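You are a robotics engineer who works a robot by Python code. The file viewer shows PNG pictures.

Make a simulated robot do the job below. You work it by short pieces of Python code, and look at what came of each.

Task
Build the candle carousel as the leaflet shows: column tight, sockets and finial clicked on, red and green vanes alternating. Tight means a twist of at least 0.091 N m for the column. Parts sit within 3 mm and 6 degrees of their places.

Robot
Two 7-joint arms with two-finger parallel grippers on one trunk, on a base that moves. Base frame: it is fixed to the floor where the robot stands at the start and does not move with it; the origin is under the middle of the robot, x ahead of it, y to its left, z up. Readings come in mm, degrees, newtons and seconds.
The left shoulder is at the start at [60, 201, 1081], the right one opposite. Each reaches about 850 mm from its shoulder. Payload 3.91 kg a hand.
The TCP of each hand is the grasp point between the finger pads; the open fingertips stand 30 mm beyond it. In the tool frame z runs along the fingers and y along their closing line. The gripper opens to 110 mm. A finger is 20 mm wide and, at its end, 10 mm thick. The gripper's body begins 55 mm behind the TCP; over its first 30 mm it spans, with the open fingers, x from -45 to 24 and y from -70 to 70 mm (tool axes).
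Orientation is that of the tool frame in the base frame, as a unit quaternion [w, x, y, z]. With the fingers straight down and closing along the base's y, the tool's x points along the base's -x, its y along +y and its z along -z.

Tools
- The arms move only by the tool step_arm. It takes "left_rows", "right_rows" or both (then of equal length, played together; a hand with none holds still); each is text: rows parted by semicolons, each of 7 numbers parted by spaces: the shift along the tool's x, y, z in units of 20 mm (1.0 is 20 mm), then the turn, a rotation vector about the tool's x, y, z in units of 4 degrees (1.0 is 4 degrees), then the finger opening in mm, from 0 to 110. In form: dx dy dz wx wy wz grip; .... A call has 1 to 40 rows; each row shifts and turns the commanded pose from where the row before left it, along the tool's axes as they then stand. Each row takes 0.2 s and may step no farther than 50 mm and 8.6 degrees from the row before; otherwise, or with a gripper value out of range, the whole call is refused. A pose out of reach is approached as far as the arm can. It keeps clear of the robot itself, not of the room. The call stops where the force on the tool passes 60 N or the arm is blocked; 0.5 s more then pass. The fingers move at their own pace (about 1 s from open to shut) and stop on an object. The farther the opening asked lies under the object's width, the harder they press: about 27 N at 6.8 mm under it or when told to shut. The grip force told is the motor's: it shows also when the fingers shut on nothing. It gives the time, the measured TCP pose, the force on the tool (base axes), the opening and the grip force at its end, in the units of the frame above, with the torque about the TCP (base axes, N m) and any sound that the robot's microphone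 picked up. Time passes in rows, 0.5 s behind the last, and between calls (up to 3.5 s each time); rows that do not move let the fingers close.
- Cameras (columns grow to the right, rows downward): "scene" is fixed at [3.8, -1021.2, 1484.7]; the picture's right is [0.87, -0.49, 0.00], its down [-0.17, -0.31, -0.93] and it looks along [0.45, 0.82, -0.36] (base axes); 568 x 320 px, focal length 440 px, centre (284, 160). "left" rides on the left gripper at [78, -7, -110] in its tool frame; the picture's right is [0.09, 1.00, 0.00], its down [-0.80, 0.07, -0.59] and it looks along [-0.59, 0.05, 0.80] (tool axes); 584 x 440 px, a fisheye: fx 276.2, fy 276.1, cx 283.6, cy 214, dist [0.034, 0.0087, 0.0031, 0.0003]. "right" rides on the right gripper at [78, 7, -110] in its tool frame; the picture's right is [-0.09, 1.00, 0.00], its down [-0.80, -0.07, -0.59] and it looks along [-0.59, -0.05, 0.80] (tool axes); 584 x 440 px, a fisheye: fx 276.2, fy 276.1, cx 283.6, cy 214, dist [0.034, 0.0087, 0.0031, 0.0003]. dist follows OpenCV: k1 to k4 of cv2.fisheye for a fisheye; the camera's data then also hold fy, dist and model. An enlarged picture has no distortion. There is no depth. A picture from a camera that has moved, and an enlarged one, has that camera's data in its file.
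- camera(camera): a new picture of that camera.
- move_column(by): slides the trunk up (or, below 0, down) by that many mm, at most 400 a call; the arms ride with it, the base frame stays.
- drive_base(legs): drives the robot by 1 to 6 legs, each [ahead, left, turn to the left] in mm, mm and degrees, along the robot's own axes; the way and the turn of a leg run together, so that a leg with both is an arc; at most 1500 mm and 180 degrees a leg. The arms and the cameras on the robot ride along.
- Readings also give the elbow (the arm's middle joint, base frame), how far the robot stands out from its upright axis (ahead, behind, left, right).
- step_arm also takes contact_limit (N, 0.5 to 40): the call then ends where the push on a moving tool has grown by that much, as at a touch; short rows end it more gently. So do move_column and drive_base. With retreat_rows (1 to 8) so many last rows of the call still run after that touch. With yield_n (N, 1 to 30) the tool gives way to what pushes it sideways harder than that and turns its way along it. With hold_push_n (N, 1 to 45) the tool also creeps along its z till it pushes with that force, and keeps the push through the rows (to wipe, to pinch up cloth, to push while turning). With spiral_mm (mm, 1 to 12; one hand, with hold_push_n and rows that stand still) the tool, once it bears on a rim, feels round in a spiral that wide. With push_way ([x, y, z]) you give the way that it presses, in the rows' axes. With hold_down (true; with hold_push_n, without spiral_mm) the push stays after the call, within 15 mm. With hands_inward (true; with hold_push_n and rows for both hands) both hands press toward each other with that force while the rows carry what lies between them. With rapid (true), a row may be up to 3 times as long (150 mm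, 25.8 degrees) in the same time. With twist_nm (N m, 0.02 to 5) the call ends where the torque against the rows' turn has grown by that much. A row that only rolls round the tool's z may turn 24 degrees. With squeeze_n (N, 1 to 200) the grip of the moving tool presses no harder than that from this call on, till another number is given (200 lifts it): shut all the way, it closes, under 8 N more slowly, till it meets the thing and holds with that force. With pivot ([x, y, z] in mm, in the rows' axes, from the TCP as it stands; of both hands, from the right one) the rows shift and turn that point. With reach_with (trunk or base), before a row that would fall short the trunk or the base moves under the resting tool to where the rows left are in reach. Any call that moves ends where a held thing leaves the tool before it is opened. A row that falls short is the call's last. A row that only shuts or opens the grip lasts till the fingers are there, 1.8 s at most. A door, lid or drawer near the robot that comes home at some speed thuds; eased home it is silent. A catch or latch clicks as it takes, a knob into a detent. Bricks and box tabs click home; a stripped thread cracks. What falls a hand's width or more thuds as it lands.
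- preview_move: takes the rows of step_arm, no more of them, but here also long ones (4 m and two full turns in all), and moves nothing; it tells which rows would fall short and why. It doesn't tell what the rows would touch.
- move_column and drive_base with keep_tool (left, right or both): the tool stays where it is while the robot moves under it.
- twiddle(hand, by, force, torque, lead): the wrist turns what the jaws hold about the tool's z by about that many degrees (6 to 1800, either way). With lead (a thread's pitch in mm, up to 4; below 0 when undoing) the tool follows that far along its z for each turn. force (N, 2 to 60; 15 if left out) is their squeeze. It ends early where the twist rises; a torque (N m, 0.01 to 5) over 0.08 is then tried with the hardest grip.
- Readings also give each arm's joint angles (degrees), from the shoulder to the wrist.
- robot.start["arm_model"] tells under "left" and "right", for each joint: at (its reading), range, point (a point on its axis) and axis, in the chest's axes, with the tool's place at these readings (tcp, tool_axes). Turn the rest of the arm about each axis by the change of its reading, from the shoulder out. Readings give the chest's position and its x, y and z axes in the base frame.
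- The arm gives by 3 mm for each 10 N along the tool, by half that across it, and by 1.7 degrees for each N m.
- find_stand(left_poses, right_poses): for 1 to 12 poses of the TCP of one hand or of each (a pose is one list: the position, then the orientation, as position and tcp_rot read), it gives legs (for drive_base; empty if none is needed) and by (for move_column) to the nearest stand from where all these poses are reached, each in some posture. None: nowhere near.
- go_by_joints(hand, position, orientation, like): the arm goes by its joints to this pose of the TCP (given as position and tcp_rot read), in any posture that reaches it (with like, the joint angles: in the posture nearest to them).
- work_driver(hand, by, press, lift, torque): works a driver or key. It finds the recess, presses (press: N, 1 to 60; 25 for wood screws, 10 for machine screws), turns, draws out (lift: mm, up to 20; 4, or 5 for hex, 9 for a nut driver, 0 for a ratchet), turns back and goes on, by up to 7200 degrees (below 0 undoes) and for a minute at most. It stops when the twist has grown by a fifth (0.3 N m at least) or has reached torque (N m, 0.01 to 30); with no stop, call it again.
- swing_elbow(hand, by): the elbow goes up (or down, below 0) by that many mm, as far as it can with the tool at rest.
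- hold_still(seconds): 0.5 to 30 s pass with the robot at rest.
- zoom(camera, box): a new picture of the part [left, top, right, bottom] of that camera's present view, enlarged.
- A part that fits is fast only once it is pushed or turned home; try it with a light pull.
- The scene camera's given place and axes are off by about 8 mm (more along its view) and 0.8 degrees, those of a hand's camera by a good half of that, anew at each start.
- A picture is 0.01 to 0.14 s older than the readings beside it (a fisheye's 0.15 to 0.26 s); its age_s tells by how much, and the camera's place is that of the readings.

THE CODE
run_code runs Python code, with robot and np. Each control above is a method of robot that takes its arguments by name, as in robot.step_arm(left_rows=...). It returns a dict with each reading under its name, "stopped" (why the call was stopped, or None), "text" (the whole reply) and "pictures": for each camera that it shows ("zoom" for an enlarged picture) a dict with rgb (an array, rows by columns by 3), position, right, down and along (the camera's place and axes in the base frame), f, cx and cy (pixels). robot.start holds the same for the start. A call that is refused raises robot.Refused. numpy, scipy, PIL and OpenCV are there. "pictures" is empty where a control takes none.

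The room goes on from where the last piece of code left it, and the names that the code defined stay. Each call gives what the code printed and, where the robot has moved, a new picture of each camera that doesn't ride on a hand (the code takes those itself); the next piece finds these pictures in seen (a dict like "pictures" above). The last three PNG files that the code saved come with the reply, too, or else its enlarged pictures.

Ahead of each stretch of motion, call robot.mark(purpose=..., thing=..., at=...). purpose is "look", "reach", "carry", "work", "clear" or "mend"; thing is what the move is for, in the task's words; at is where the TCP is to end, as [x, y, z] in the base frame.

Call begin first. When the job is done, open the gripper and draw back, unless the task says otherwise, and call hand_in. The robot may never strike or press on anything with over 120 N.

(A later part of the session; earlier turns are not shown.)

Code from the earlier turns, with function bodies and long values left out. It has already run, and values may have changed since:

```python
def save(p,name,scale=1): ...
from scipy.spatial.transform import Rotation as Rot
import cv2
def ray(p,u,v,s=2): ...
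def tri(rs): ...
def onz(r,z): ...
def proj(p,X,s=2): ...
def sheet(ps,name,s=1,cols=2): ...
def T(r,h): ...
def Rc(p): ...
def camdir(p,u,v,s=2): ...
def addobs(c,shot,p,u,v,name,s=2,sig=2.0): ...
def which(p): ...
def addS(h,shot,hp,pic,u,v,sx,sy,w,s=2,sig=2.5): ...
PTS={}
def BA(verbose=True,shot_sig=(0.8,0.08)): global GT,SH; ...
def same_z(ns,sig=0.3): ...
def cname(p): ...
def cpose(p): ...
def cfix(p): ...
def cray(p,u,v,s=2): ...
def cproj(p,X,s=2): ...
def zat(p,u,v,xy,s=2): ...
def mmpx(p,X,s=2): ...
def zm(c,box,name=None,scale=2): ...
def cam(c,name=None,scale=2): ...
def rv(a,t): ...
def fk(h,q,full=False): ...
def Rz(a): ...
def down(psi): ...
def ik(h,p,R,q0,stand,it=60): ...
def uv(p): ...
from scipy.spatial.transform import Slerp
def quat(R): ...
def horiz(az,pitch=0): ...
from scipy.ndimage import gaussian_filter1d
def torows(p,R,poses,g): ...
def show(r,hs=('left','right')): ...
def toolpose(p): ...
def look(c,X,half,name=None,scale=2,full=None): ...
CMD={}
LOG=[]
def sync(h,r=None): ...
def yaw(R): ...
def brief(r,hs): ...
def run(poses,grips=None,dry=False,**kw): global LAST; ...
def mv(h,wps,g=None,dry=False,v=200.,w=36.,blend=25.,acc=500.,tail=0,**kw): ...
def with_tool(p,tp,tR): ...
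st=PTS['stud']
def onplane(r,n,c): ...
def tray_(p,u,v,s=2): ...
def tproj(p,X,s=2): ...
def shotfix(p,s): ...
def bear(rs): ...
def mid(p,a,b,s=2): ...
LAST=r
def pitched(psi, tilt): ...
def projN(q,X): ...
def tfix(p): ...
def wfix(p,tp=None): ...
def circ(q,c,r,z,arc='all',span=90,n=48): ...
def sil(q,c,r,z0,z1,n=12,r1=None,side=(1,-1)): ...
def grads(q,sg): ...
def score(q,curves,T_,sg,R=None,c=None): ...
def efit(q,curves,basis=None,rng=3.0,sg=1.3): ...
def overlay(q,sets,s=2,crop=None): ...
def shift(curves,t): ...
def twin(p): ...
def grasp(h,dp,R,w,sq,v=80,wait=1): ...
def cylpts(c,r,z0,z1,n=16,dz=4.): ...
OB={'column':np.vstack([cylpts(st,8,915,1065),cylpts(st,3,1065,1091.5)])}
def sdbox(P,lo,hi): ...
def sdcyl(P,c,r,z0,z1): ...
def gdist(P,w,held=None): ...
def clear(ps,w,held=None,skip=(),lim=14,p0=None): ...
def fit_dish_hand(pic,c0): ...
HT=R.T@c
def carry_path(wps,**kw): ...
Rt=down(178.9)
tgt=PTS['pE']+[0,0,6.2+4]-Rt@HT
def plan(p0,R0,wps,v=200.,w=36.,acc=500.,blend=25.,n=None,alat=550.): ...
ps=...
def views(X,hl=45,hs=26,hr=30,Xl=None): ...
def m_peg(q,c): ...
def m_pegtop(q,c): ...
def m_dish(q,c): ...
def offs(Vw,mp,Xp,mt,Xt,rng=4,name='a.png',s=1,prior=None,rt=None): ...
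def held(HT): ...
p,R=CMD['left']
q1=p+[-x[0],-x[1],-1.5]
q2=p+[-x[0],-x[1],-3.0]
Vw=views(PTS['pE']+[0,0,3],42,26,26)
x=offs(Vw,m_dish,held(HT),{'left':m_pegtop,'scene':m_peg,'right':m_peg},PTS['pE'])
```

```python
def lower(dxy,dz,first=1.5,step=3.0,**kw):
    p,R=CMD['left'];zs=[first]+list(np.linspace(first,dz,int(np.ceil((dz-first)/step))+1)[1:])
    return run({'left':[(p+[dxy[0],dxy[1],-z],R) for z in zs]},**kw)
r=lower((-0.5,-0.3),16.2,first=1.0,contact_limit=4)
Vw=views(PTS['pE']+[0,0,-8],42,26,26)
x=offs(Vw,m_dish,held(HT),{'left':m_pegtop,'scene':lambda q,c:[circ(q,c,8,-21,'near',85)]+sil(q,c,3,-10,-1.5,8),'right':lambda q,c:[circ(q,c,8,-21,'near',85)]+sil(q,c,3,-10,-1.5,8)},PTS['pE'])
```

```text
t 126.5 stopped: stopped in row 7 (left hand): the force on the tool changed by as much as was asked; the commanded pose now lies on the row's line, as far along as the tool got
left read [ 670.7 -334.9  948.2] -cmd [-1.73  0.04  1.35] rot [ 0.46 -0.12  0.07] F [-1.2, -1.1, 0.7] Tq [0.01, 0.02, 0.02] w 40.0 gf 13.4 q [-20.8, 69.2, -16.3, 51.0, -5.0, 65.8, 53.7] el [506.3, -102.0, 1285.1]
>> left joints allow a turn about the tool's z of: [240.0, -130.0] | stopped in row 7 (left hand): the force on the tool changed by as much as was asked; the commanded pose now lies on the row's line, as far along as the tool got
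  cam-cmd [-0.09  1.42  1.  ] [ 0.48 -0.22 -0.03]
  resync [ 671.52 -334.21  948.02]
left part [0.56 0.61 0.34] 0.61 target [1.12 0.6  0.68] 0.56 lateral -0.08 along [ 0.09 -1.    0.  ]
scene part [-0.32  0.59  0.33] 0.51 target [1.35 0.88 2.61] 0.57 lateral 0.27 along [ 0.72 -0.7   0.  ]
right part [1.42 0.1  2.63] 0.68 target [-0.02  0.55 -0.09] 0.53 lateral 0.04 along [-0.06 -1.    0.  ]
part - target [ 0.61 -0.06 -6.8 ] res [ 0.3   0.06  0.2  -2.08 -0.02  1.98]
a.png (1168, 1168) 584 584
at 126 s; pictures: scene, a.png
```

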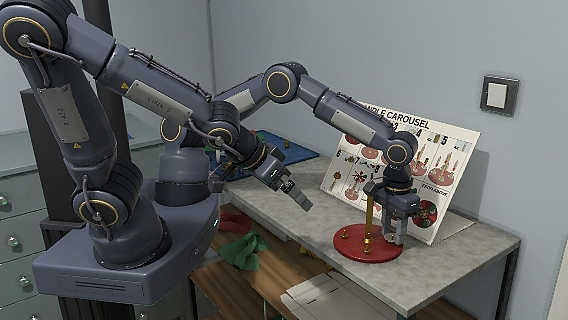

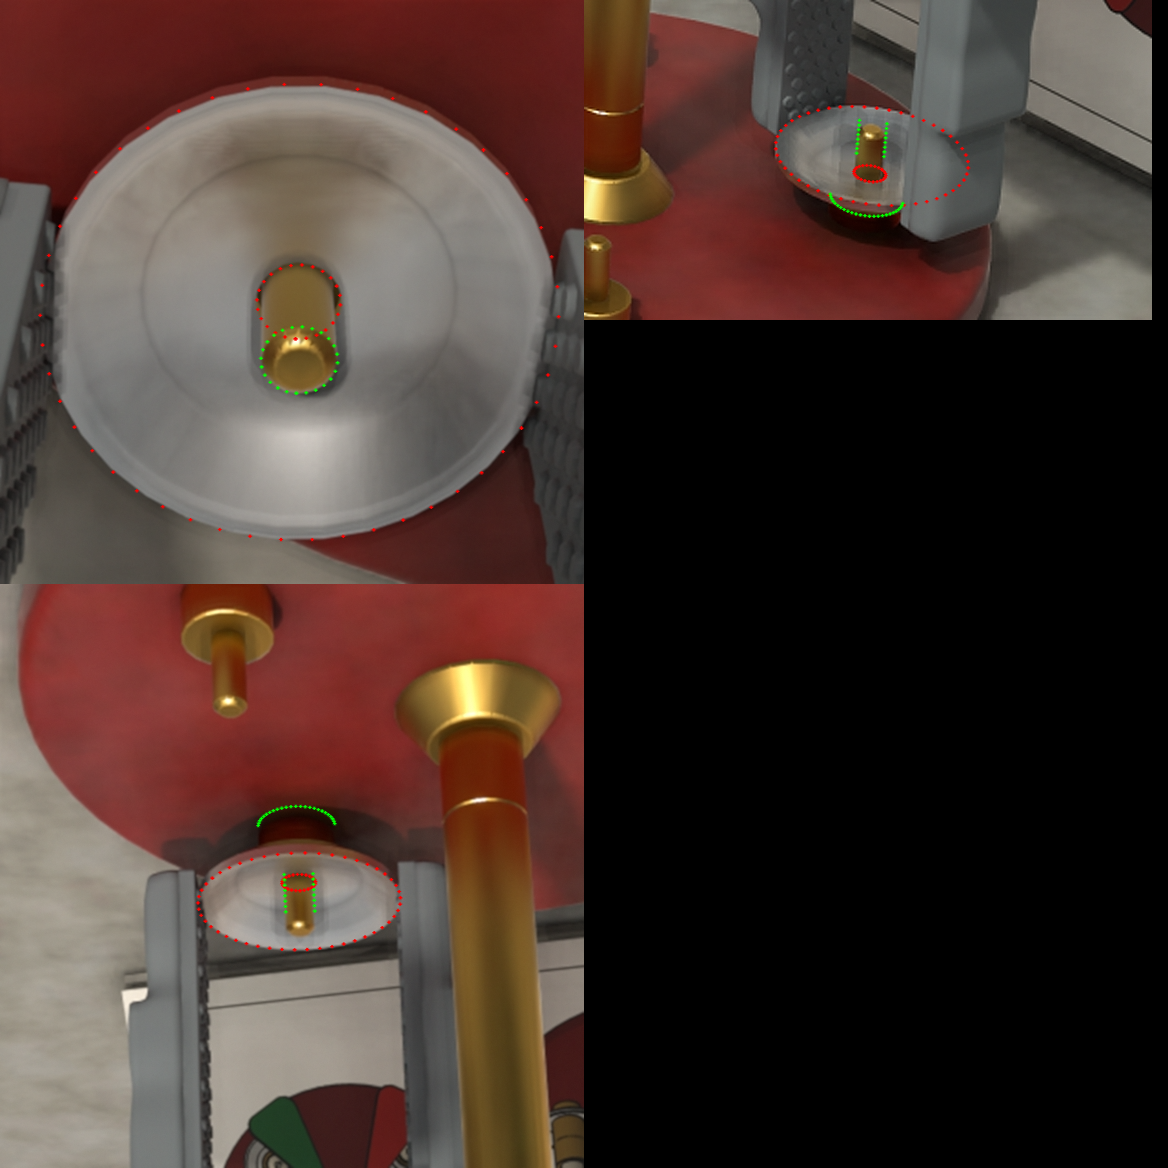

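```python
CMD['left']=(np.r_[LOG[-1][1][0][:2],949.3],LOG[-1][1][1])
_run=run
def run(poses,grips=None,dry=False,**kw):
    if dry: return _run(poses,grips,dry=True,**kw)
    h='left'
    e0=None
    if h in poses:
        a,_=toolpose(cam(h));e0=(a+T(LAST,h)[0])/2-CMD[h][0]
    r=_run(poses,grips,**kw)
    if h in poses and (r['stopped'] or 'hold_push_n' in kw) and not any(k in kw for k in ('spiral_mm','yield_n')):
        c=LOG[-len(poses)+list(poses).index(h)][1];z=CMD[h][0][2]-e0[2]
        if np.abs(CMD[h][0]-c[0])[:2].max()<5: CMD[h]=(np.r_[c[0][:2],z],c[1]);print('  cmd kept',CMD[h][0])
    return r
def go(wps,g,open_first=None,held_=None,skip=(),v=230,blend=30,force=False,dry=False,lim=14,**kw):
    p,R=CMD['left'];ps=plan(p,R,wps,v=v,blend=blend)
    gs=[g]*len(ps) if not callable(g) else [g(a) for a in ps]
    if open_first is not None: ps=[(p,R)]+ps;gs=[open_first]+gs
    w=[LAST['left_grip_width'] if a==0 else a for a in gs]
    res=clear(ps,w,held=held_,skip=skip,lim=lim)
    bad={k:v for k,v in res.items() if v[0]<3}
    if dry or (bad and not force): print('NOT MOVED',bad);run({'left':ps},{'left':gs},dry=True);return None
    return run({'left':ps},{'left':gs},**kw)
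OB['dishE']=cylpts(PTS['pE'],21,920,921.5,32)
p,R=CMD['left'];d=PTS['d2'];pre=np.array([d[0],d[1],958])
robot.mark(purpose='reach',thing='dish',at=[float(d[0]),float(d[1]),938])
r=go([((p[0]+2,p[1],1035),None),((675,-180,1040),None),((610,250,1045),down(187)),((pre[0]+2,pre[1]-5,1040),None),(pre,None)],50,open_first=50,skip=('d2',))
def see_dish(k,name='a.png'):
    pic=look('left',PTS[k],62);q=twin(pic);tp=(toolpose(pic)[0]+T(LAST,'left')[0])/2
    c=PTS[k]-tp+[0,0,1.3];cv=[circ(q,c,21.1,0)];t,s,v=efit(q,cv,basis=np.eye(3),rng=5);print('dish rel',c+t,'world',c+t+tp,s)
    save(overlay(q,[(shift(cv,t),(255,0,0))],1),name);return c+t
if r: c=see_dish('d2')
```

```text
clearance (27 rows): {('column', 'wrist'): (11.7, 0), ('dishE', 'tip'): (3.4, 0)}
t 133.8 stopped: None
left read [542.9 460.6 958. ] -cmd [-2.54  1.27  0.  ] rot [-0.01  0.11 -0.12] F [0.1, -0.2, 0.0] Tq [-0.01, 0.03, -0.02] w 49.9 gf 0.1 q [51.7, 24.2, -53.6, 103.6, 32.5, 45.0, -74.2] el [511.3, 241.0, 1384.0]
>> left joints allow a turn about the tool's z of: [110.0, -270.0]
  cam-cmd [-1.7   1.28 -0.87] [ 0.2   0.09 -0.17]
dish rel [  0.64  -1.8  -44.26] world [543.96 458.8  913.31] 0.8557601869289609
a.png (584, 584)
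at 134 s; pictures: scene, a.png
```

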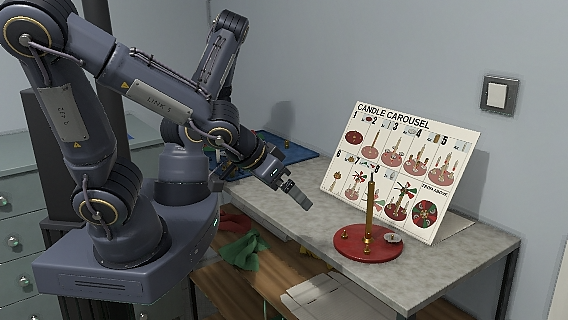

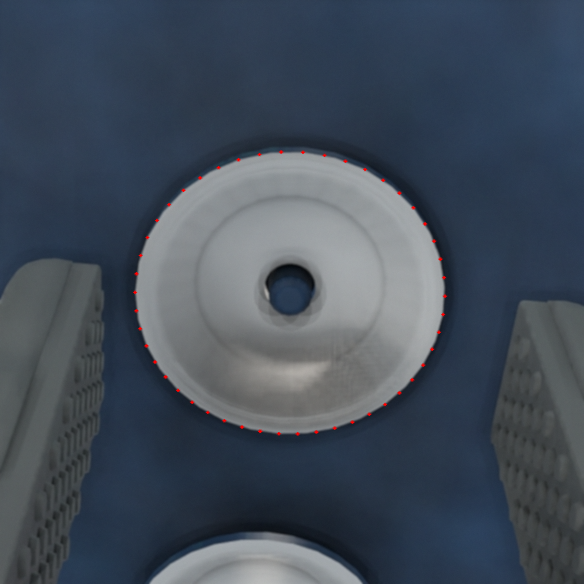

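```python
def err():
    a,_=toolpose(cam('left'));return (a+T(LAST,'left')[0])/2-CMD['left'][0]
def pick_dish(c,k,xoff=0):
    global HT
    R=CMD['left'][1]
    r=grasp('left',c+[0,0,26.3]-R[:,0]*xoff,R,48,15);OB.pop(k,None)
    pic=zm('left',[215,120,355,260]);c,s,q,cv=fit_dish_hand(pic,R@np.array([xoff,0,26.3]));HT=R.T@c;print('in tool',HT,s)
    return s>0.6 and 38<r['left_grip_width']<42
ok=pick_dish(c,'d2')
p,R=CMD['left'];Rt=down(88.9)
tgt=PTS['pN']+[0,0,6.2+4]-Rt@HT-err()+[1.5,-0.5,0.5]
robot.mark(purpose='carry',thing='dish',at=[587.6,-339.5,948])
if ok: r=go([(p+[0,0,105],None),((590,250,1050),down(175)),((568,-200,1058),Rt),((570,-335,1058),None),((tgt[0],tgt[1],1020),None),(tgt,None)],0,held_=[((0,0),21.5,25,33)],skip=('pN',))
if r:
    Vw=views(PTS['pN']+[0,0,3],42,26,26)
    x=offs(Vw,m_dish,held(HT),{'left':m_pegtop,'scene':m_peg,'right':m_peg},PTS['pN'])
```

```text
t 135.8 stopped: None
left read [546.5 459.1 941.7] -cmd [0.42 1.58 1.66] rot [ 0.35 -0.09 -0.12] F [-1.3, 1.2, 2.9] Tq [0.02, 0.01, 0.0] w 40.1 gf 12.7 q [52.5, 26.8, -52.9, 104.4, 36.5, 42.9, -76.9] el [521.0, 247.1, 1375.6]
>> left joints allow a turn about the tool's z of: [140.0, -270.0]
  cam-cmd [-0.89  1.02 -0.23] [ 0.4  -0.15 -0.14]
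in tool [-0.65  0.07 27.91] 0.8382714692251474
clearance (29 rows): {('column', 'finger'): (12.4, 22), ('column', 'body'): (12.9, 25), ('column', 'flange'): (12.1, 27), ('column', 'wrist'): (13.9, 27)}
t 142.5 stopped: None
left read [ 587.8 -340.2  964.1] -cmd [-1.47  0.4  -2.89] rot [ 0.16 -0.   -0.03] F [0.8, -0.5, 0.1] Tq [0.01, -0.01, 0.03] w 40.1 gf 12.7 q [-22.3, 62.1, -1.4, 65.5, -20.0, 61.7, -20.3] el [496.6, -78.6, 1318.2]
>> left joints allow a turn about the tool's z of: [170.0, -230.0]
  cam-cmd [ 0.47  0.52 -2.63] [ 0.19 -0.19 -0.16]
left part [ 0.83  0.2  -0.07] 0.66 target [ 1.55 -2.37  1.27] 0.46 lateral -0.71 along [-1.   -0.08  0.  ]
scene part [0.01 0.98 1.21] 0.51 target [ 0.1  -0.21 -0.15] 0.53 lateral 0.97 along [ 0.76 -0.66  0.  ]
right part [ 2.09 -0.75  3.46] 0.33 target [ 1.4  -0.09  2.02] 0.43 lateral 1.72 along [-0.09 -1.    0.  ]
part - target [0.92 0.02 7.58] res [-0.31 -2.08 -0.3   0.65 -1.82  1.12]
a.png (1168, 1168) 584 584
at 143 s; pictures: scene, a.png
```

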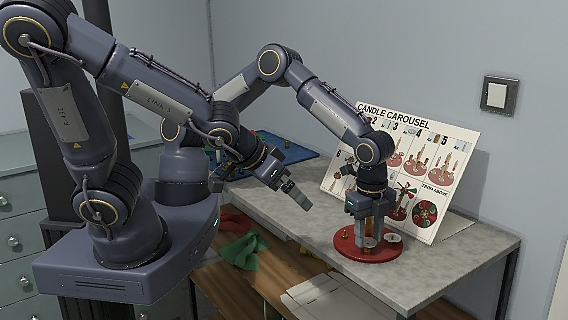

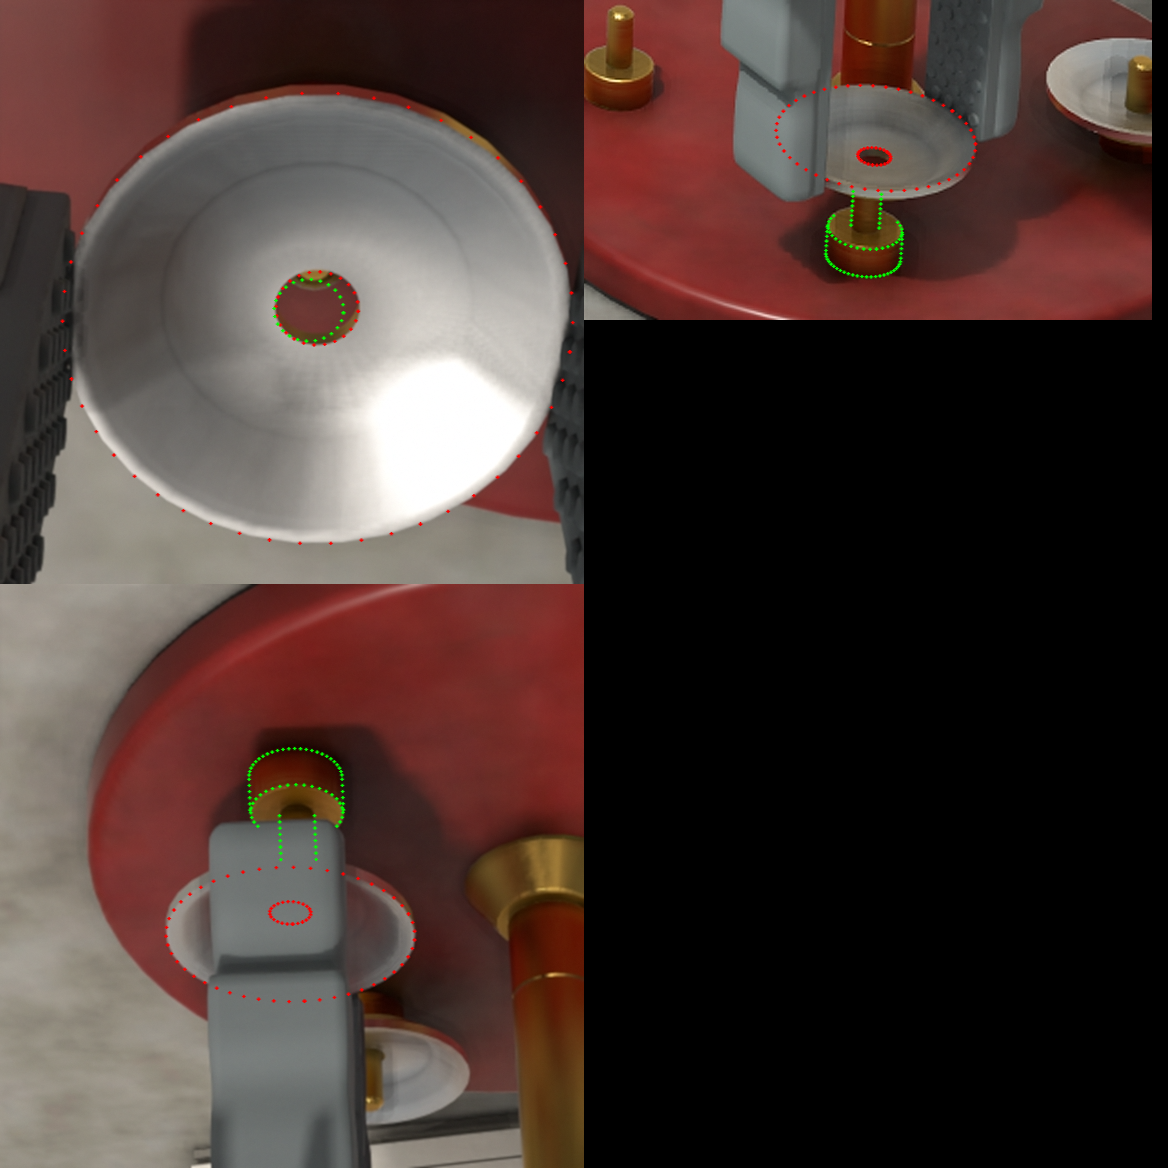

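```python
x=offs(Vw,m_dish,held(HT),{'left':None,'scene':m_peg,'right':m_peg},PTS['pN'])
r=lower((0.1,1.8),x[2]+7.6,first=0.8,contact_limit=4)
Vw=views(PTS['pN']+[0,0,-8],42,26,26);sheet([Vw['left'],Vw['right'],Vw['scene']],'a.png')
```

```text
scene part [0.01 0.98 1.21] 0.51 target [ 0.1  -0.21 -0.15] 0.53 lateral 0.97 along [ 0.76 -0.66  0.  ]
right part [ 2.09 -0.75  3.46] 0.33 target [ 1.4  -0.09  2.02] 0.43 lateral 1.72 along [-0.09 -1.    0.  ]
part - target [-0.19 -1.71  9.98] res [ 0.01 -0.03  0.01  0.03]
a.png (1168, 584) 584 584
t 144.7 stopped: stopped in row 7 (left hand): the force on the tool changed by as much as was asked; the commanded pose now lies on the row's line, as far along as the tool got
left read [ 587.9 -337.7  950. ] -cmd [-1.47  1.1   0.6 ] rot [ 0.16 -0.   -0.03] F [-0.4, -0.9, 0.1] Tq [-0.07, -0.01, 0.01] w 40.1 gf 12.8 q [-21.9, 63.2, -1.6, 66.3, -20.2, 59.5, -20.1] el [500.7, -82.1, 1313.8]
>> left joints allow a turn about the tool's z of: [170.0, -230.0] | stopped in row 7 (left hand): the force on the tool changed by as much as was asked; the commanded pose now lies on the row's line, as far along as the tool got
  cam-cmd [-1.48  0.01 -1.54] [ 0.18 -0.13 -0.18]
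  resync [ 587.9  -338.24  948.93]
  cmd kept [ 589.37 -338.8   951.69]
a.png (1168, 1168) 584 584
at 145 s; pictures: scene, a.png
```

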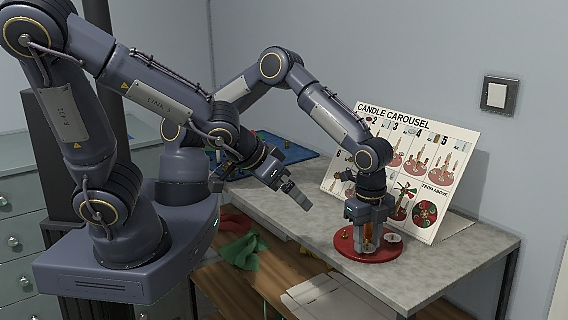

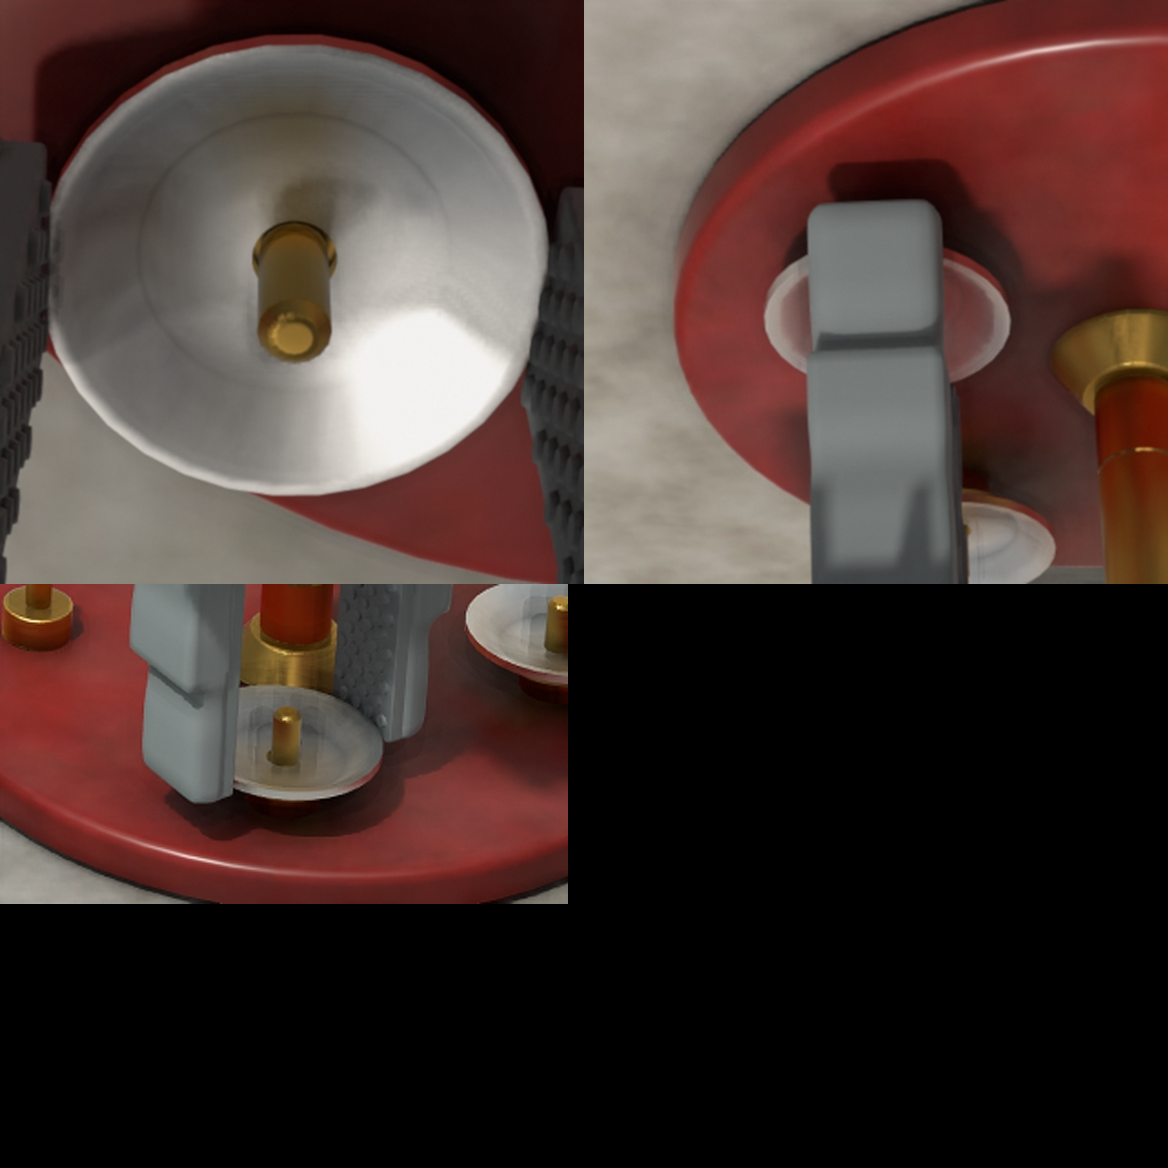

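```python
OB['dishN']=cylpts(PTS['pN'],21,920,921.5,32)
p,R=CMD['left'];d=PTS['d3'];pre=np.array([d[0],d[1],956])-err()*[1,1,0]
robot.mark(purpose='reach',thing='dish',at=[float(d[0]),float(d[1]),938])
r=go([((p[0],p[1],1010),None),((562,-335,1062),None),((562,-200,1062),None),((600,250,1045),down(187)),((pre[0],pre[1]-5,1040),None),(pre,None)],50,open_first=50,skip=('d3','dishN'))
if r:
    c=see_dish('d3')
    ims=[]
    for k in ('pE','pN'):
        for cn in ('scene','right'):
            q=wfix(look(cn,PTS[k]+[0,0,-8],26));c0=PTS[k]+[0,0,-7.9];cv=[circ(q,c0,21.1,0)];t,s,v=efit(q,cv)
            cv2_=[circ(q,PTS[k],3,-1,'far')]+sil(q,PTS[k],3,-9,-1.5);t2,s2_,v=efit(q,cv2_,rng=3)
            print(k,cn,t,t2,s,s2_);ims.append(overlay(q,[(shift(cv,t),(255,0,0)),(shift(cv2_,t2),(0,255,0))],1))
    sheet(ims,'b.png')
```

```text
clearance (31 rows): {('column', 'body'): (11.0, 2), ('column', 'flange'): (10.6, 0), ('column', 'wrist'): (7.6, 0)}
t 152.6 stopped: None
left read [608.5 467.1 954.6] -cmd [ 0.21  1.05 -1.4 ] rot [ 0.13 -0.22 -0.12] F [0.9, 0.2, -1.1] Tq [0.0, 0.0, 0.03] w 50.2 gf 0.1 q [53.0, 28.3, -46.7, 93.4, 28.8, 48.3, -63.2] el [524.4, 244.3, 1366.4]
>> left joints allow a turn about the tool's z of: [160.0, -260.0]
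  cam-cmd [ 1.09  1.86 -1.29] [ 0.23 -0.18 -0.21]
dish rel [ -1.32  -1.93 -42.11] world [607.62 465.57 912.55] 0.8501267176381728
a.png (584, 584)
pE scene [0.81 0.09 1.07] [ 0.23 -0.02  0.25] 0.7112716512942406 0.7178806043724317
pE right [1.3  0.79 2.32] [0.82 0.66 1.48] 0.6362853860459786 0.6801510670284745
pN scene [0.48 0.51 1.11] [0.26 0.03 0.31] 0.7016208403473189 0.7196852388416016
pN right [1.43 1.01 1.99] [0.9  0.47 1.31] 0.7626104748809674 0.6725141865593719
b.png (1168, 1168) 584 584
at 153 s; pictures: scene, a.png, b.png
```

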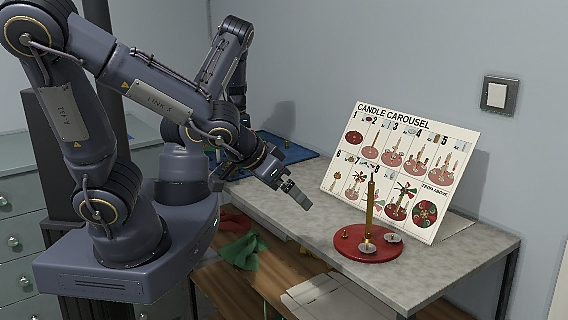

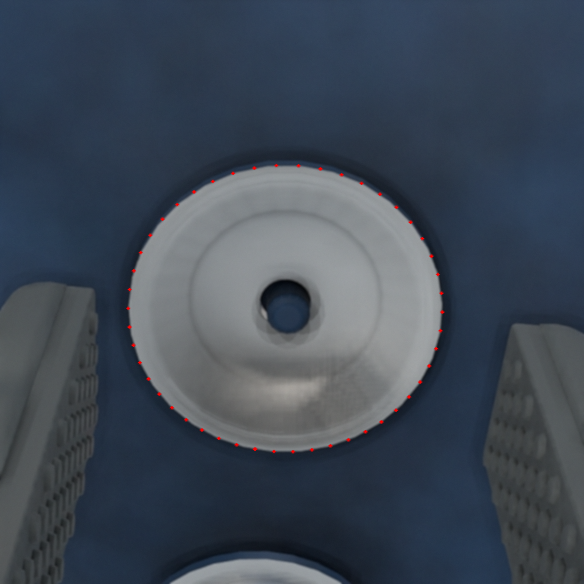

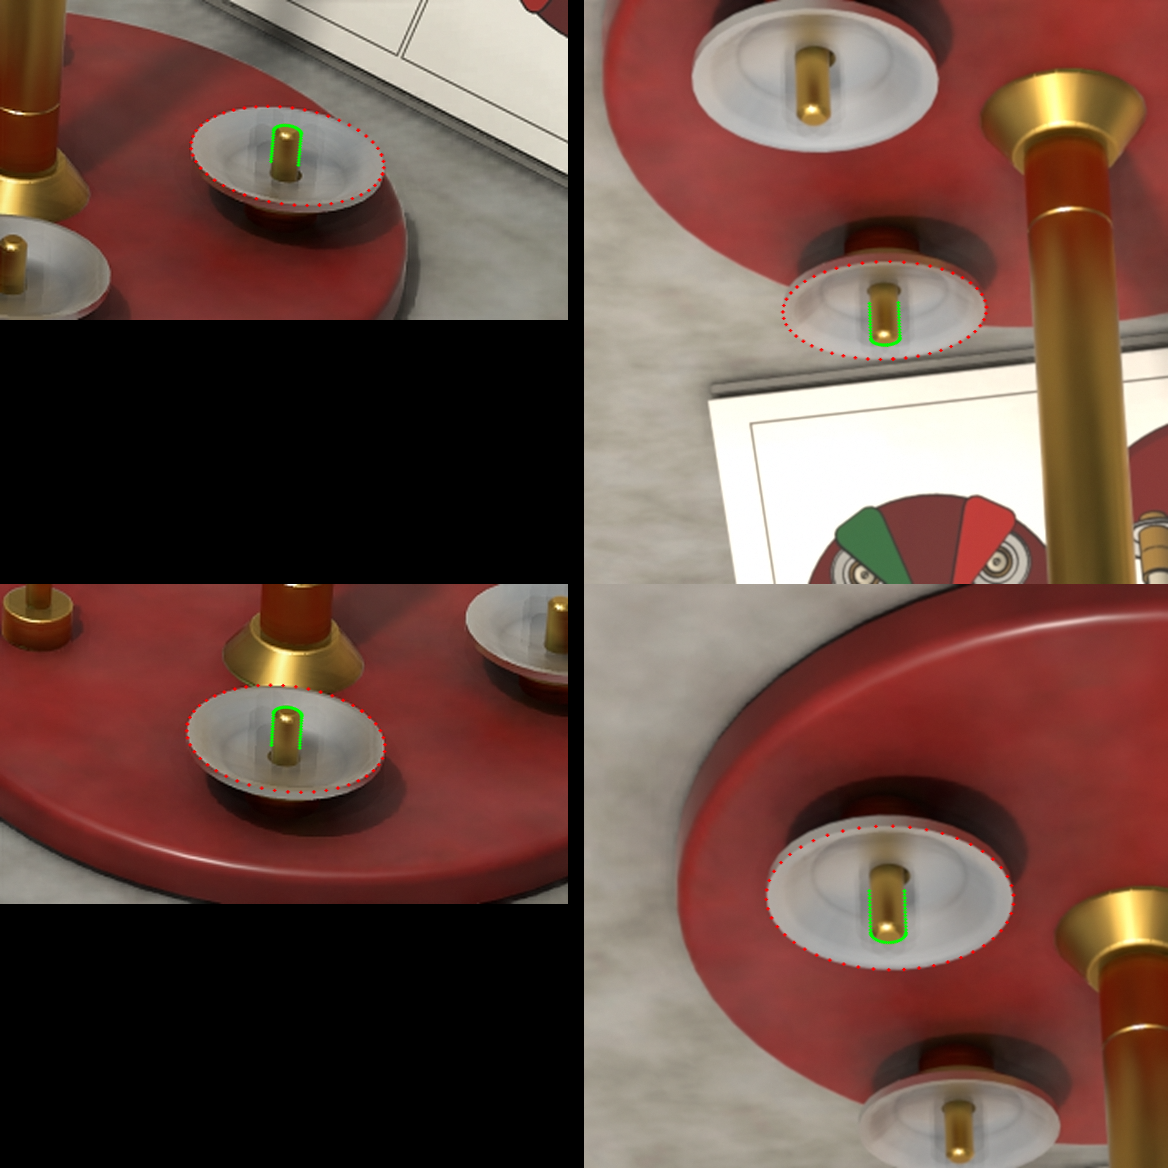

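```python
def offs(Vw,mp,Xp,mt,Xt,rng=4,name='a.png',s=1,prior=None,rt=None,known={}):
    A=[];b=[];ims=[]
    for k,pic in Vw.items():
        fp=mp.get(k) if isinstance(mp,dict) else mp;ft=mt.get(k) if isinstance(mt,dict) else mt
        if fp is None or ft is None:
            ims.append({'rgb':cv2.resize(np.asarray(pic['rgb']).astype('uint8'),None,fx=s,fy=s)});continue
        q=wfix(pic);cp=fp(q,Xp);ct=ft(q,Xt)
        tp_,sp,v=efit(q,cp,rng=rng);tt,s_t,v2=efit(q,ct,rng=rt or rng)
        d=(Xp+tp_)-(Xt+tt);a=np.cross(v,[0,0,1.]);a/=np.linalg.norm(a);bb=np.cross(v,a)
        wgt={'left':1.5,'right':1.0,'scene':1.0}[k]
        A+=[a*wgt,bb*wgt*.7];b+=[d@a*wgt,d@bb*wgt*.7]
        print(k,'part',tp_,round(sp,2),'target',tt,round(s_t,2),'lateral %.2f along'%(d@a),a)
        ims.append(overlay(q,[(shift(cp,tp_),(255,0,0)),(shift(ct,tt),(0,255,0))],s))
    if prior is not None: A.append(np.array([0,0,prior[1]]));b.append(prior[0]*prior[1])
    A=np.array(A);b=np.array(b);x=np.linalg.lstsq(A,b,rcond=None)[0];print('part - target',x,'res',A@x-b)
    sheet(ims,name);return x
def m_boss(q,c): return [circ(q,[st[0],st[1],0],15.9,908.1,'near',100)]+sil(q,[st[0],st[1],0],8,918,950,14)
ok=pick_dish(c,'d3')
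p,R=CMD['left'];Rt=down(188.8)
tgt=PTS['pF']+[0,0,7.2+4]-Rt@HT-err()+[1.0,-0.5,1]
robot.mark(purpose='carry',thing='dish',at=[664,-252.5,949])
if ok: r=go([(p+[0,0,105],None),((630,250,1045),None),((tgt[0],tgt[1]+60,1010),Rt),((tgt[0],tgt[1],995),None),(tgt,None)],0,held_=[((0,0),21.5,25,34)],skip=('pF',))
if r:
    Vw=views(PTS['pF']+[0,0,3],42,34,26)
    x=offs(Vw,m_dish,held(HT),{'scene':m_boss,'right':m_peg},PTS['pF'])
```

```text
t 154.5 stopped: None
left read [605.6 466.7 940.2] -cmd [-1.37  2.58  0.01] rot [ 0.36 -0.21 -0.  ] F [0.4, 3.8, -0.3] Tq [0.12, -0.01, 0.01] w 40.2 gf 14.0 q [53.0, 30.2, -46.9, 94.4, 31.2, 46.3, -64.8] el [535.6, 249.5, 1361.6]
>> left joints allow a turn about the tool's z of: [160.0, -260.0]
  cam-cmd [ 1.72  2.19 -0.98] [ 0.49 -0.12  0.01]
in tool [-0.03  0.13 26.45] 0.8331518112083789
clearance (23 rows): {('column', 'body'): (12.4, 21), ('column', 'flange'): (9.7, 21), ('column', 'wrist'): (13.5, 21)}
t 160.1 stopped: None
left read [ 664.9 -255.1  967. ] -cmd [ 0.15  0.45 -1.23] rot [ 0.34  0.03 -0.31] F [1.0, -0.2, 0.7] Tq [0.04, -0.04, 0.01] w 40.2 gf 12.8 q [-24.0, 56.8, -24.5, 72.9, 0.5, 56.5, 55.9] el [484.6, -65.4, 1345.8]
>> left joints allow a turn about the tool's z of: [260.0, -140.0]
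  cam-cmd [ 1.08  1.58 -3.32] [ 0.39  0.17 -0.44]
scene part [-0.19  0.18  0.03] 0.2 target [0.88 1.05 2.31] 0.32 lateral 1.90 along [ 0.75 -0.66  0.  ]
right part [ 1.31 -1.25  2.29] 0.64 target [1.08 0.6  2.04] 0.61 lateral 3.72 along [ 0.13 -0.99  0.  ]
part - target [-0.87 -4.01 10.55] res [ 0.07 -0.87  0.14  0.85]
a.png (1168, 1168) 584 584
at 160 s; pictures: scene, a.png
```

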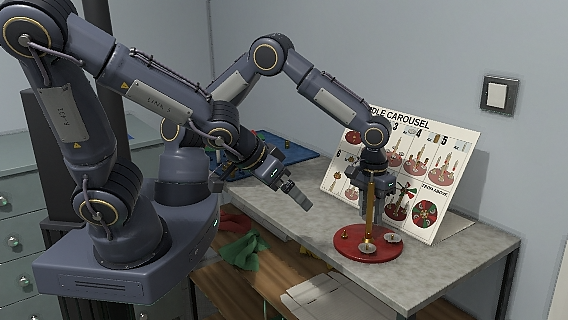

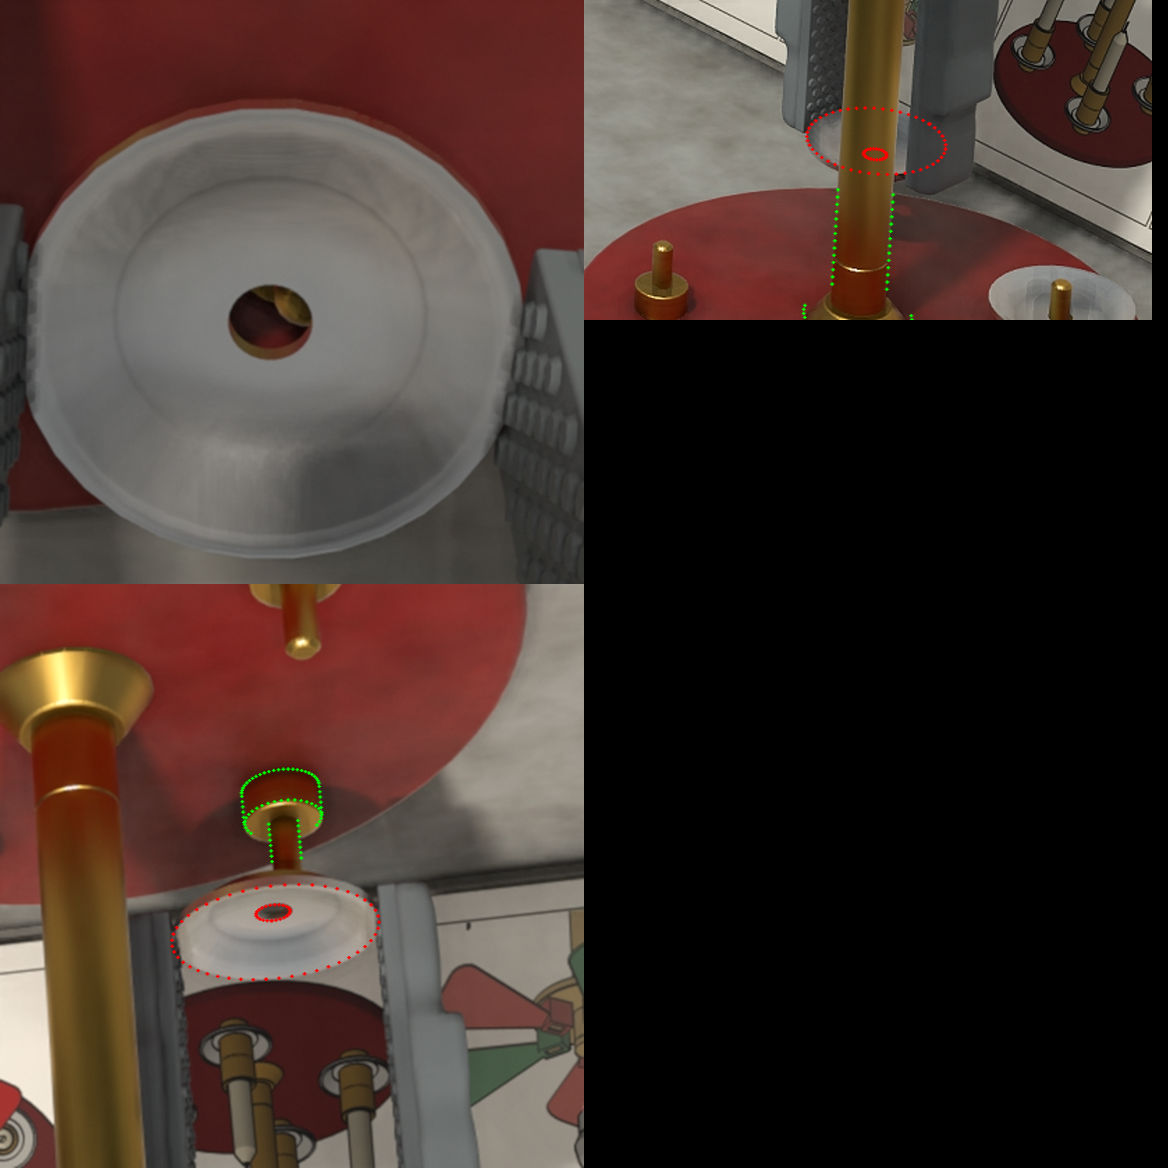

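```python
r=lower((0.4,3.1),1.6,first=0.8)
Vw=views(PTS['pF']+[0,0,3],42,44,26)
x=offs(Vw,m_dish,held(HT),{'scene':m_boss,'right':m_peg},PTS['pF'])
```

```text
t 160.6 stopped: None
left read [ 665.5 -252.6  965.9] -cmd [ 0.35 -0.15 -0.73] rot [ 0.34  0.03 -0.31] F [-0.8, -0.4, -0.7] Tq [-0.02, 0.02, 0.0] w 40.2 gf 13.1 q [-23.9, 56.5, -24.5, 73.5, 0.5, 56.1, 55.7] el [488.6, -62.4, 1345.7]
>> left joints allow a turn about the tool's z of: [260.0, -150.0]
  cam-cmd [ 0.92  1.01 -1.84] [ 0.36  0.1  -0.45]
scene part [-0.3   0.21 -0.08] 0.22 target [-0.1  -0.02 -0.14] 0.55 lateral 0.53 along [ 0.76 -0.66  0.  ]
right part [ 1.34 -0.95  2.4 ] 0.64 target [1.09 0.6  2.08] 0.61 lateral 1.02 along [ 0.14 -0.99  0.  ]
part - target [-0.21 -1.05 11.31] res [-0.    0.03 -0.   -0.03]
a.png (1168, 1168) 584 584
at 161 s; pictures: scene, a.png
```

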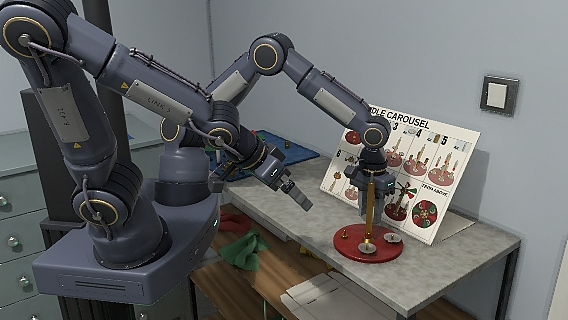

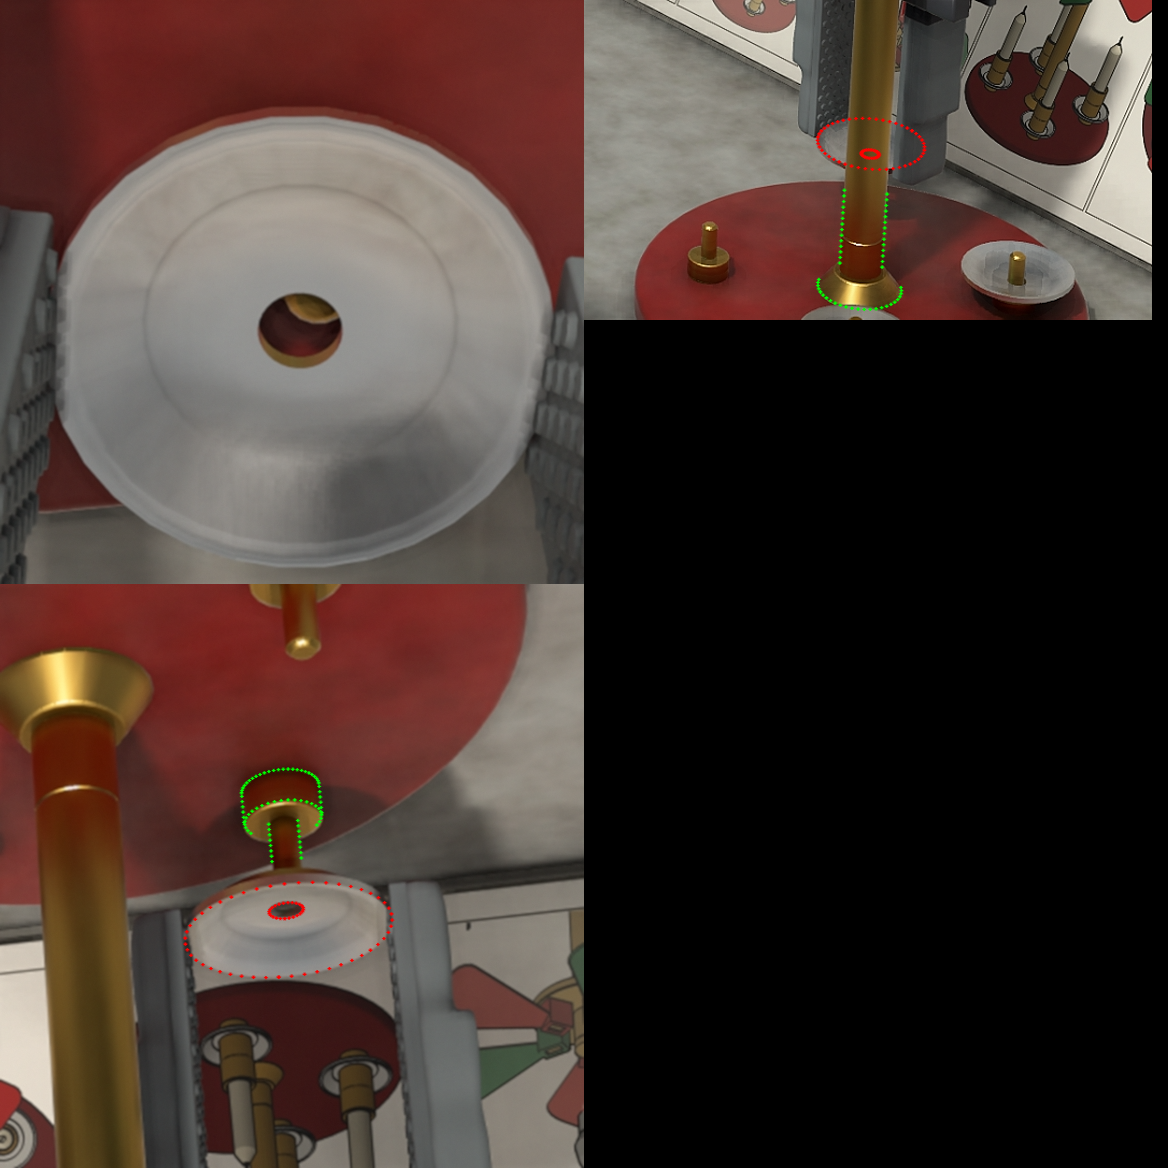

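```python
r=lower((0.1,0.8),x[2]+6.4,first=1.0,contact_limit=4)
Vw=views(PTS['pF']+[0,0,-8],42,26,26);sheet([Vw['left'],Vw['right']],'a.png')
```

```text
t 162.3 stopped: None
left read [ 665.4 -251.5  947.3] -cmd [ 0.15  0.15 -1.62] rot [ 0.21  0.25 -0.2 ] F [-2.0, -1.9, 1.8] Tq [-0.04, 0.1, -0.07] w 40.2 gf 12.9 q [-22.9, 58.1, -24.1, 73.7, 0.8, 54.1, 55.4] el [495.4, -63.3, 1337.7]
>> left joints allow a turn about the tool's z of: [260.0, -150.0]
  cam-cmd [-0.71  0.68 -1.27] [ 0.18  0.3  -0.35]
a.png (1168, 584) 584 584
at 162 s; pictures: scene, a.png
```

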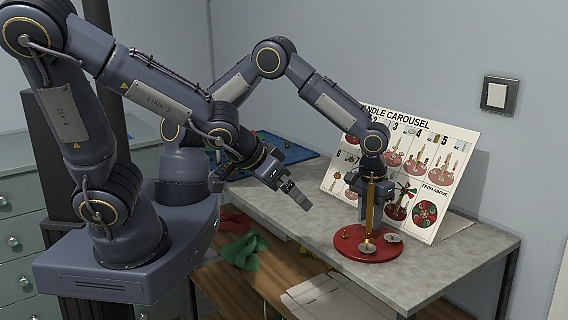

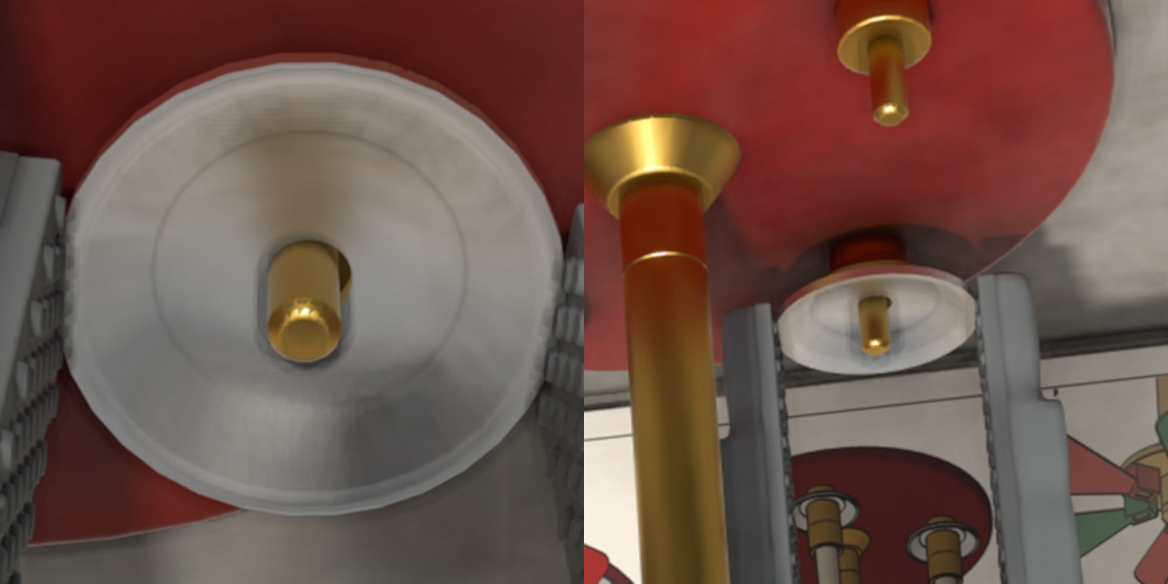

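```python
OB['dishF']=cylpts(PTS['pF'],21,920,922,32)
p,R=CMD['left'];d=PTS['d4'];pre=np.array([d[0],d[1]-1,957])
robot.mark(purpose='reach',thing='dish',at=[float(d[0]),float(d[1]),938])
r=go([((p[0]+1,p[1]+1,995),None),((p[0],p[1]+60,1015),None),((660,250,1042),down(187)),((pre[0],pre[1]-5,1040),None),(pre,None)],50,open_first=50,skip=('d4','dishF'))
if r: c=see_dish('d4')
```

```text
clearance (24 rows): {('column', 'body'): (13.5, 0), ('column', 'flange'): (13.0, 0), ('column', 'wrist'): (10.0, 0)}
t 169.0 stopped: None
left read [667.2 474.9 957.4] -cmd [-1.39  0.89  0.4 ] rot [ 0.11  0.01 -0.23] F [-0.6, 0.0, -0.5] Tq [-0.01, -0.02, -0.01] w 50.0 gf 0.1 q [54.7, 33.0, -41.7, 81.6, 25.6, 53.8, -54.3] el [545.5, 252.2, 1344.0]
>> left joints allow a turn about the tool's z of: [170.0, -250.0]
  cam-cmd [-0.94 -0.38 -1.16] [ 0.18  0.01 -0.35]
dish rel [ -0.15  -0.59 -43.78] world [667.28 473.67 912.84] 0.848711668548672
a.png (584, 584)
at 169 s; pictures: scene, a.png
```

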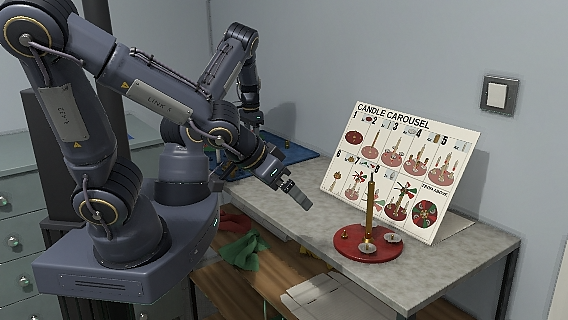

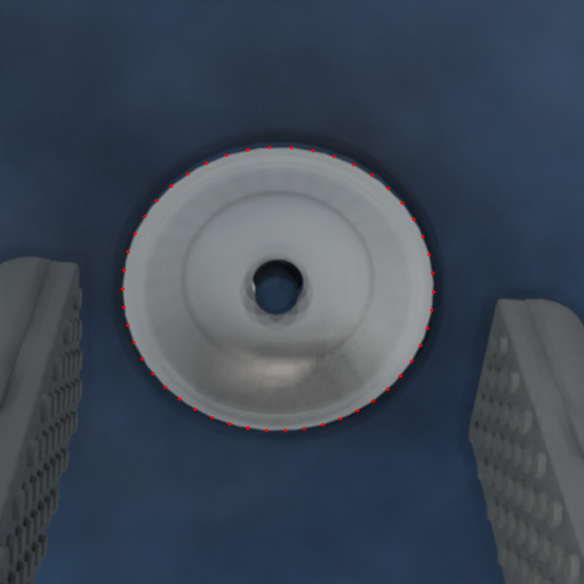

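```python
c=see_dish('d4');print(robot.camera(camera='left')['text'])
```

```text
dish rel [ -0.15  -0.59 -43.78] world [667.28 473.67 912.84] 0.8465714599783021
a.png (584, 584)
taken
at 169 s; pictures: a.png
```

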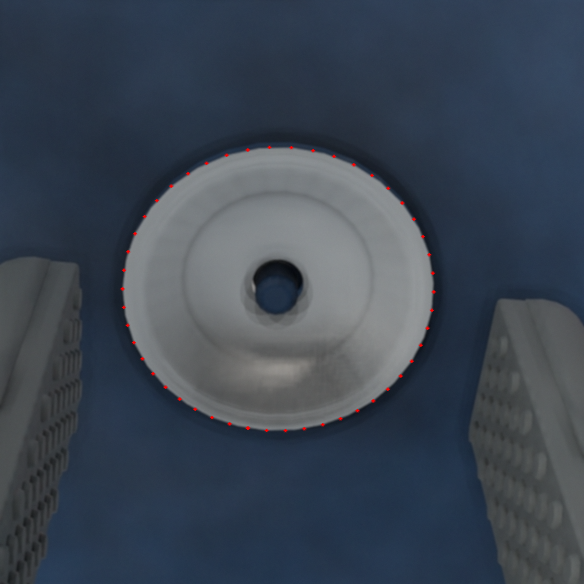

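```python
ok=pick_dish(c*[1,0.7,1],'d4',xoff=-4)
p,R=CMD['left'];Rt=down(139.2)
tgt=PTS['pW']+[0,0,7.2+4]-Rt@HT-err()+[0.5,0,1]
robot.mark(purpose='carry',thing='dish',at=[579,-255,949])
if ok: r=go([(p+[0,0,105],None),((635,250,1045),None),((tgt[0]-8,tgt[1]+70,1005),Rt),((tgt[0]-3,tgt[1]+3,992),None),(tgt,None)],0,held_=[((-4,0),21.5,25,34)],skip=('pW',))
if r:
    Vw=views(PTS['pW']+[0,0,3],42,26,30)
    x=offs(Vw,m_dish,held(HT),{'scene':m_peg,'right':m_peg},PTS['pW'])
```

```text
t 170.7 stopped: None
left read [664.3 474.2 938.8] -cmd [-0.17  1.09 -0.72] rot [ 0.34  0.14 -0.23] F [-0.1, -0.3, -0.2] Tq [0.01, 0.0, -0.02] w 40.1 gf 12.6 q [55.5, 34.5, -40.7, 82.7, 26.5, 51.2, -55.2] el [547.0, 257.9, 1335.2]
>> left joints allow a turn about the tool's z of: [170.0, -250.0]
  cam-cmd [-0.02  0.62 -2.27] [ 0.41  0.05 -0.31]
in tool [-3.88  0.08 25.31] 0.8390821385520566
clearance (23 rows): {('column', 'body'): (8.0, 21)}
t 176.3 stopped: None
left read [ 579.3 -256.2  965.7] -cmd [-0.48 -0.03 -2.37] rot [ 0.13 -0.29  0.05] F [0.7, -0.2, 0.1] Tq [0.0, 0.0, -0.01] w 40.1 gf 12.9 q [-24.9, 50.4, -10.6, 87.4, -14.7, 49.8, 25.4] el [477.6, -35.5, 1375.3]
>> left joints allow a turn about the tool's z of: [230.0, -200.0]
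  cam-cmd [-1.    0.06 -4.03] [ 0.24 -0.21 -0.18]
scene part [-0.55  1.07  0.89] 0.27 target [-0.11  0.06 -0.04] 0.5 lateral -0.56 along [ 0.79 -0.61  0.  ]
right part [ 1.89 -0.19  2.97] 0.41 target [1.41 0.45 2.08] 0.6 lateral 1.44 along [ 0.15 -0.99  0.  ]
part - target [-2.06 -1.78 12.93] res [ 0.   -0.01  0.    0.01]
a.png (1168, 1168) 584 584
at 176 s; pictures: scene, a.png
```

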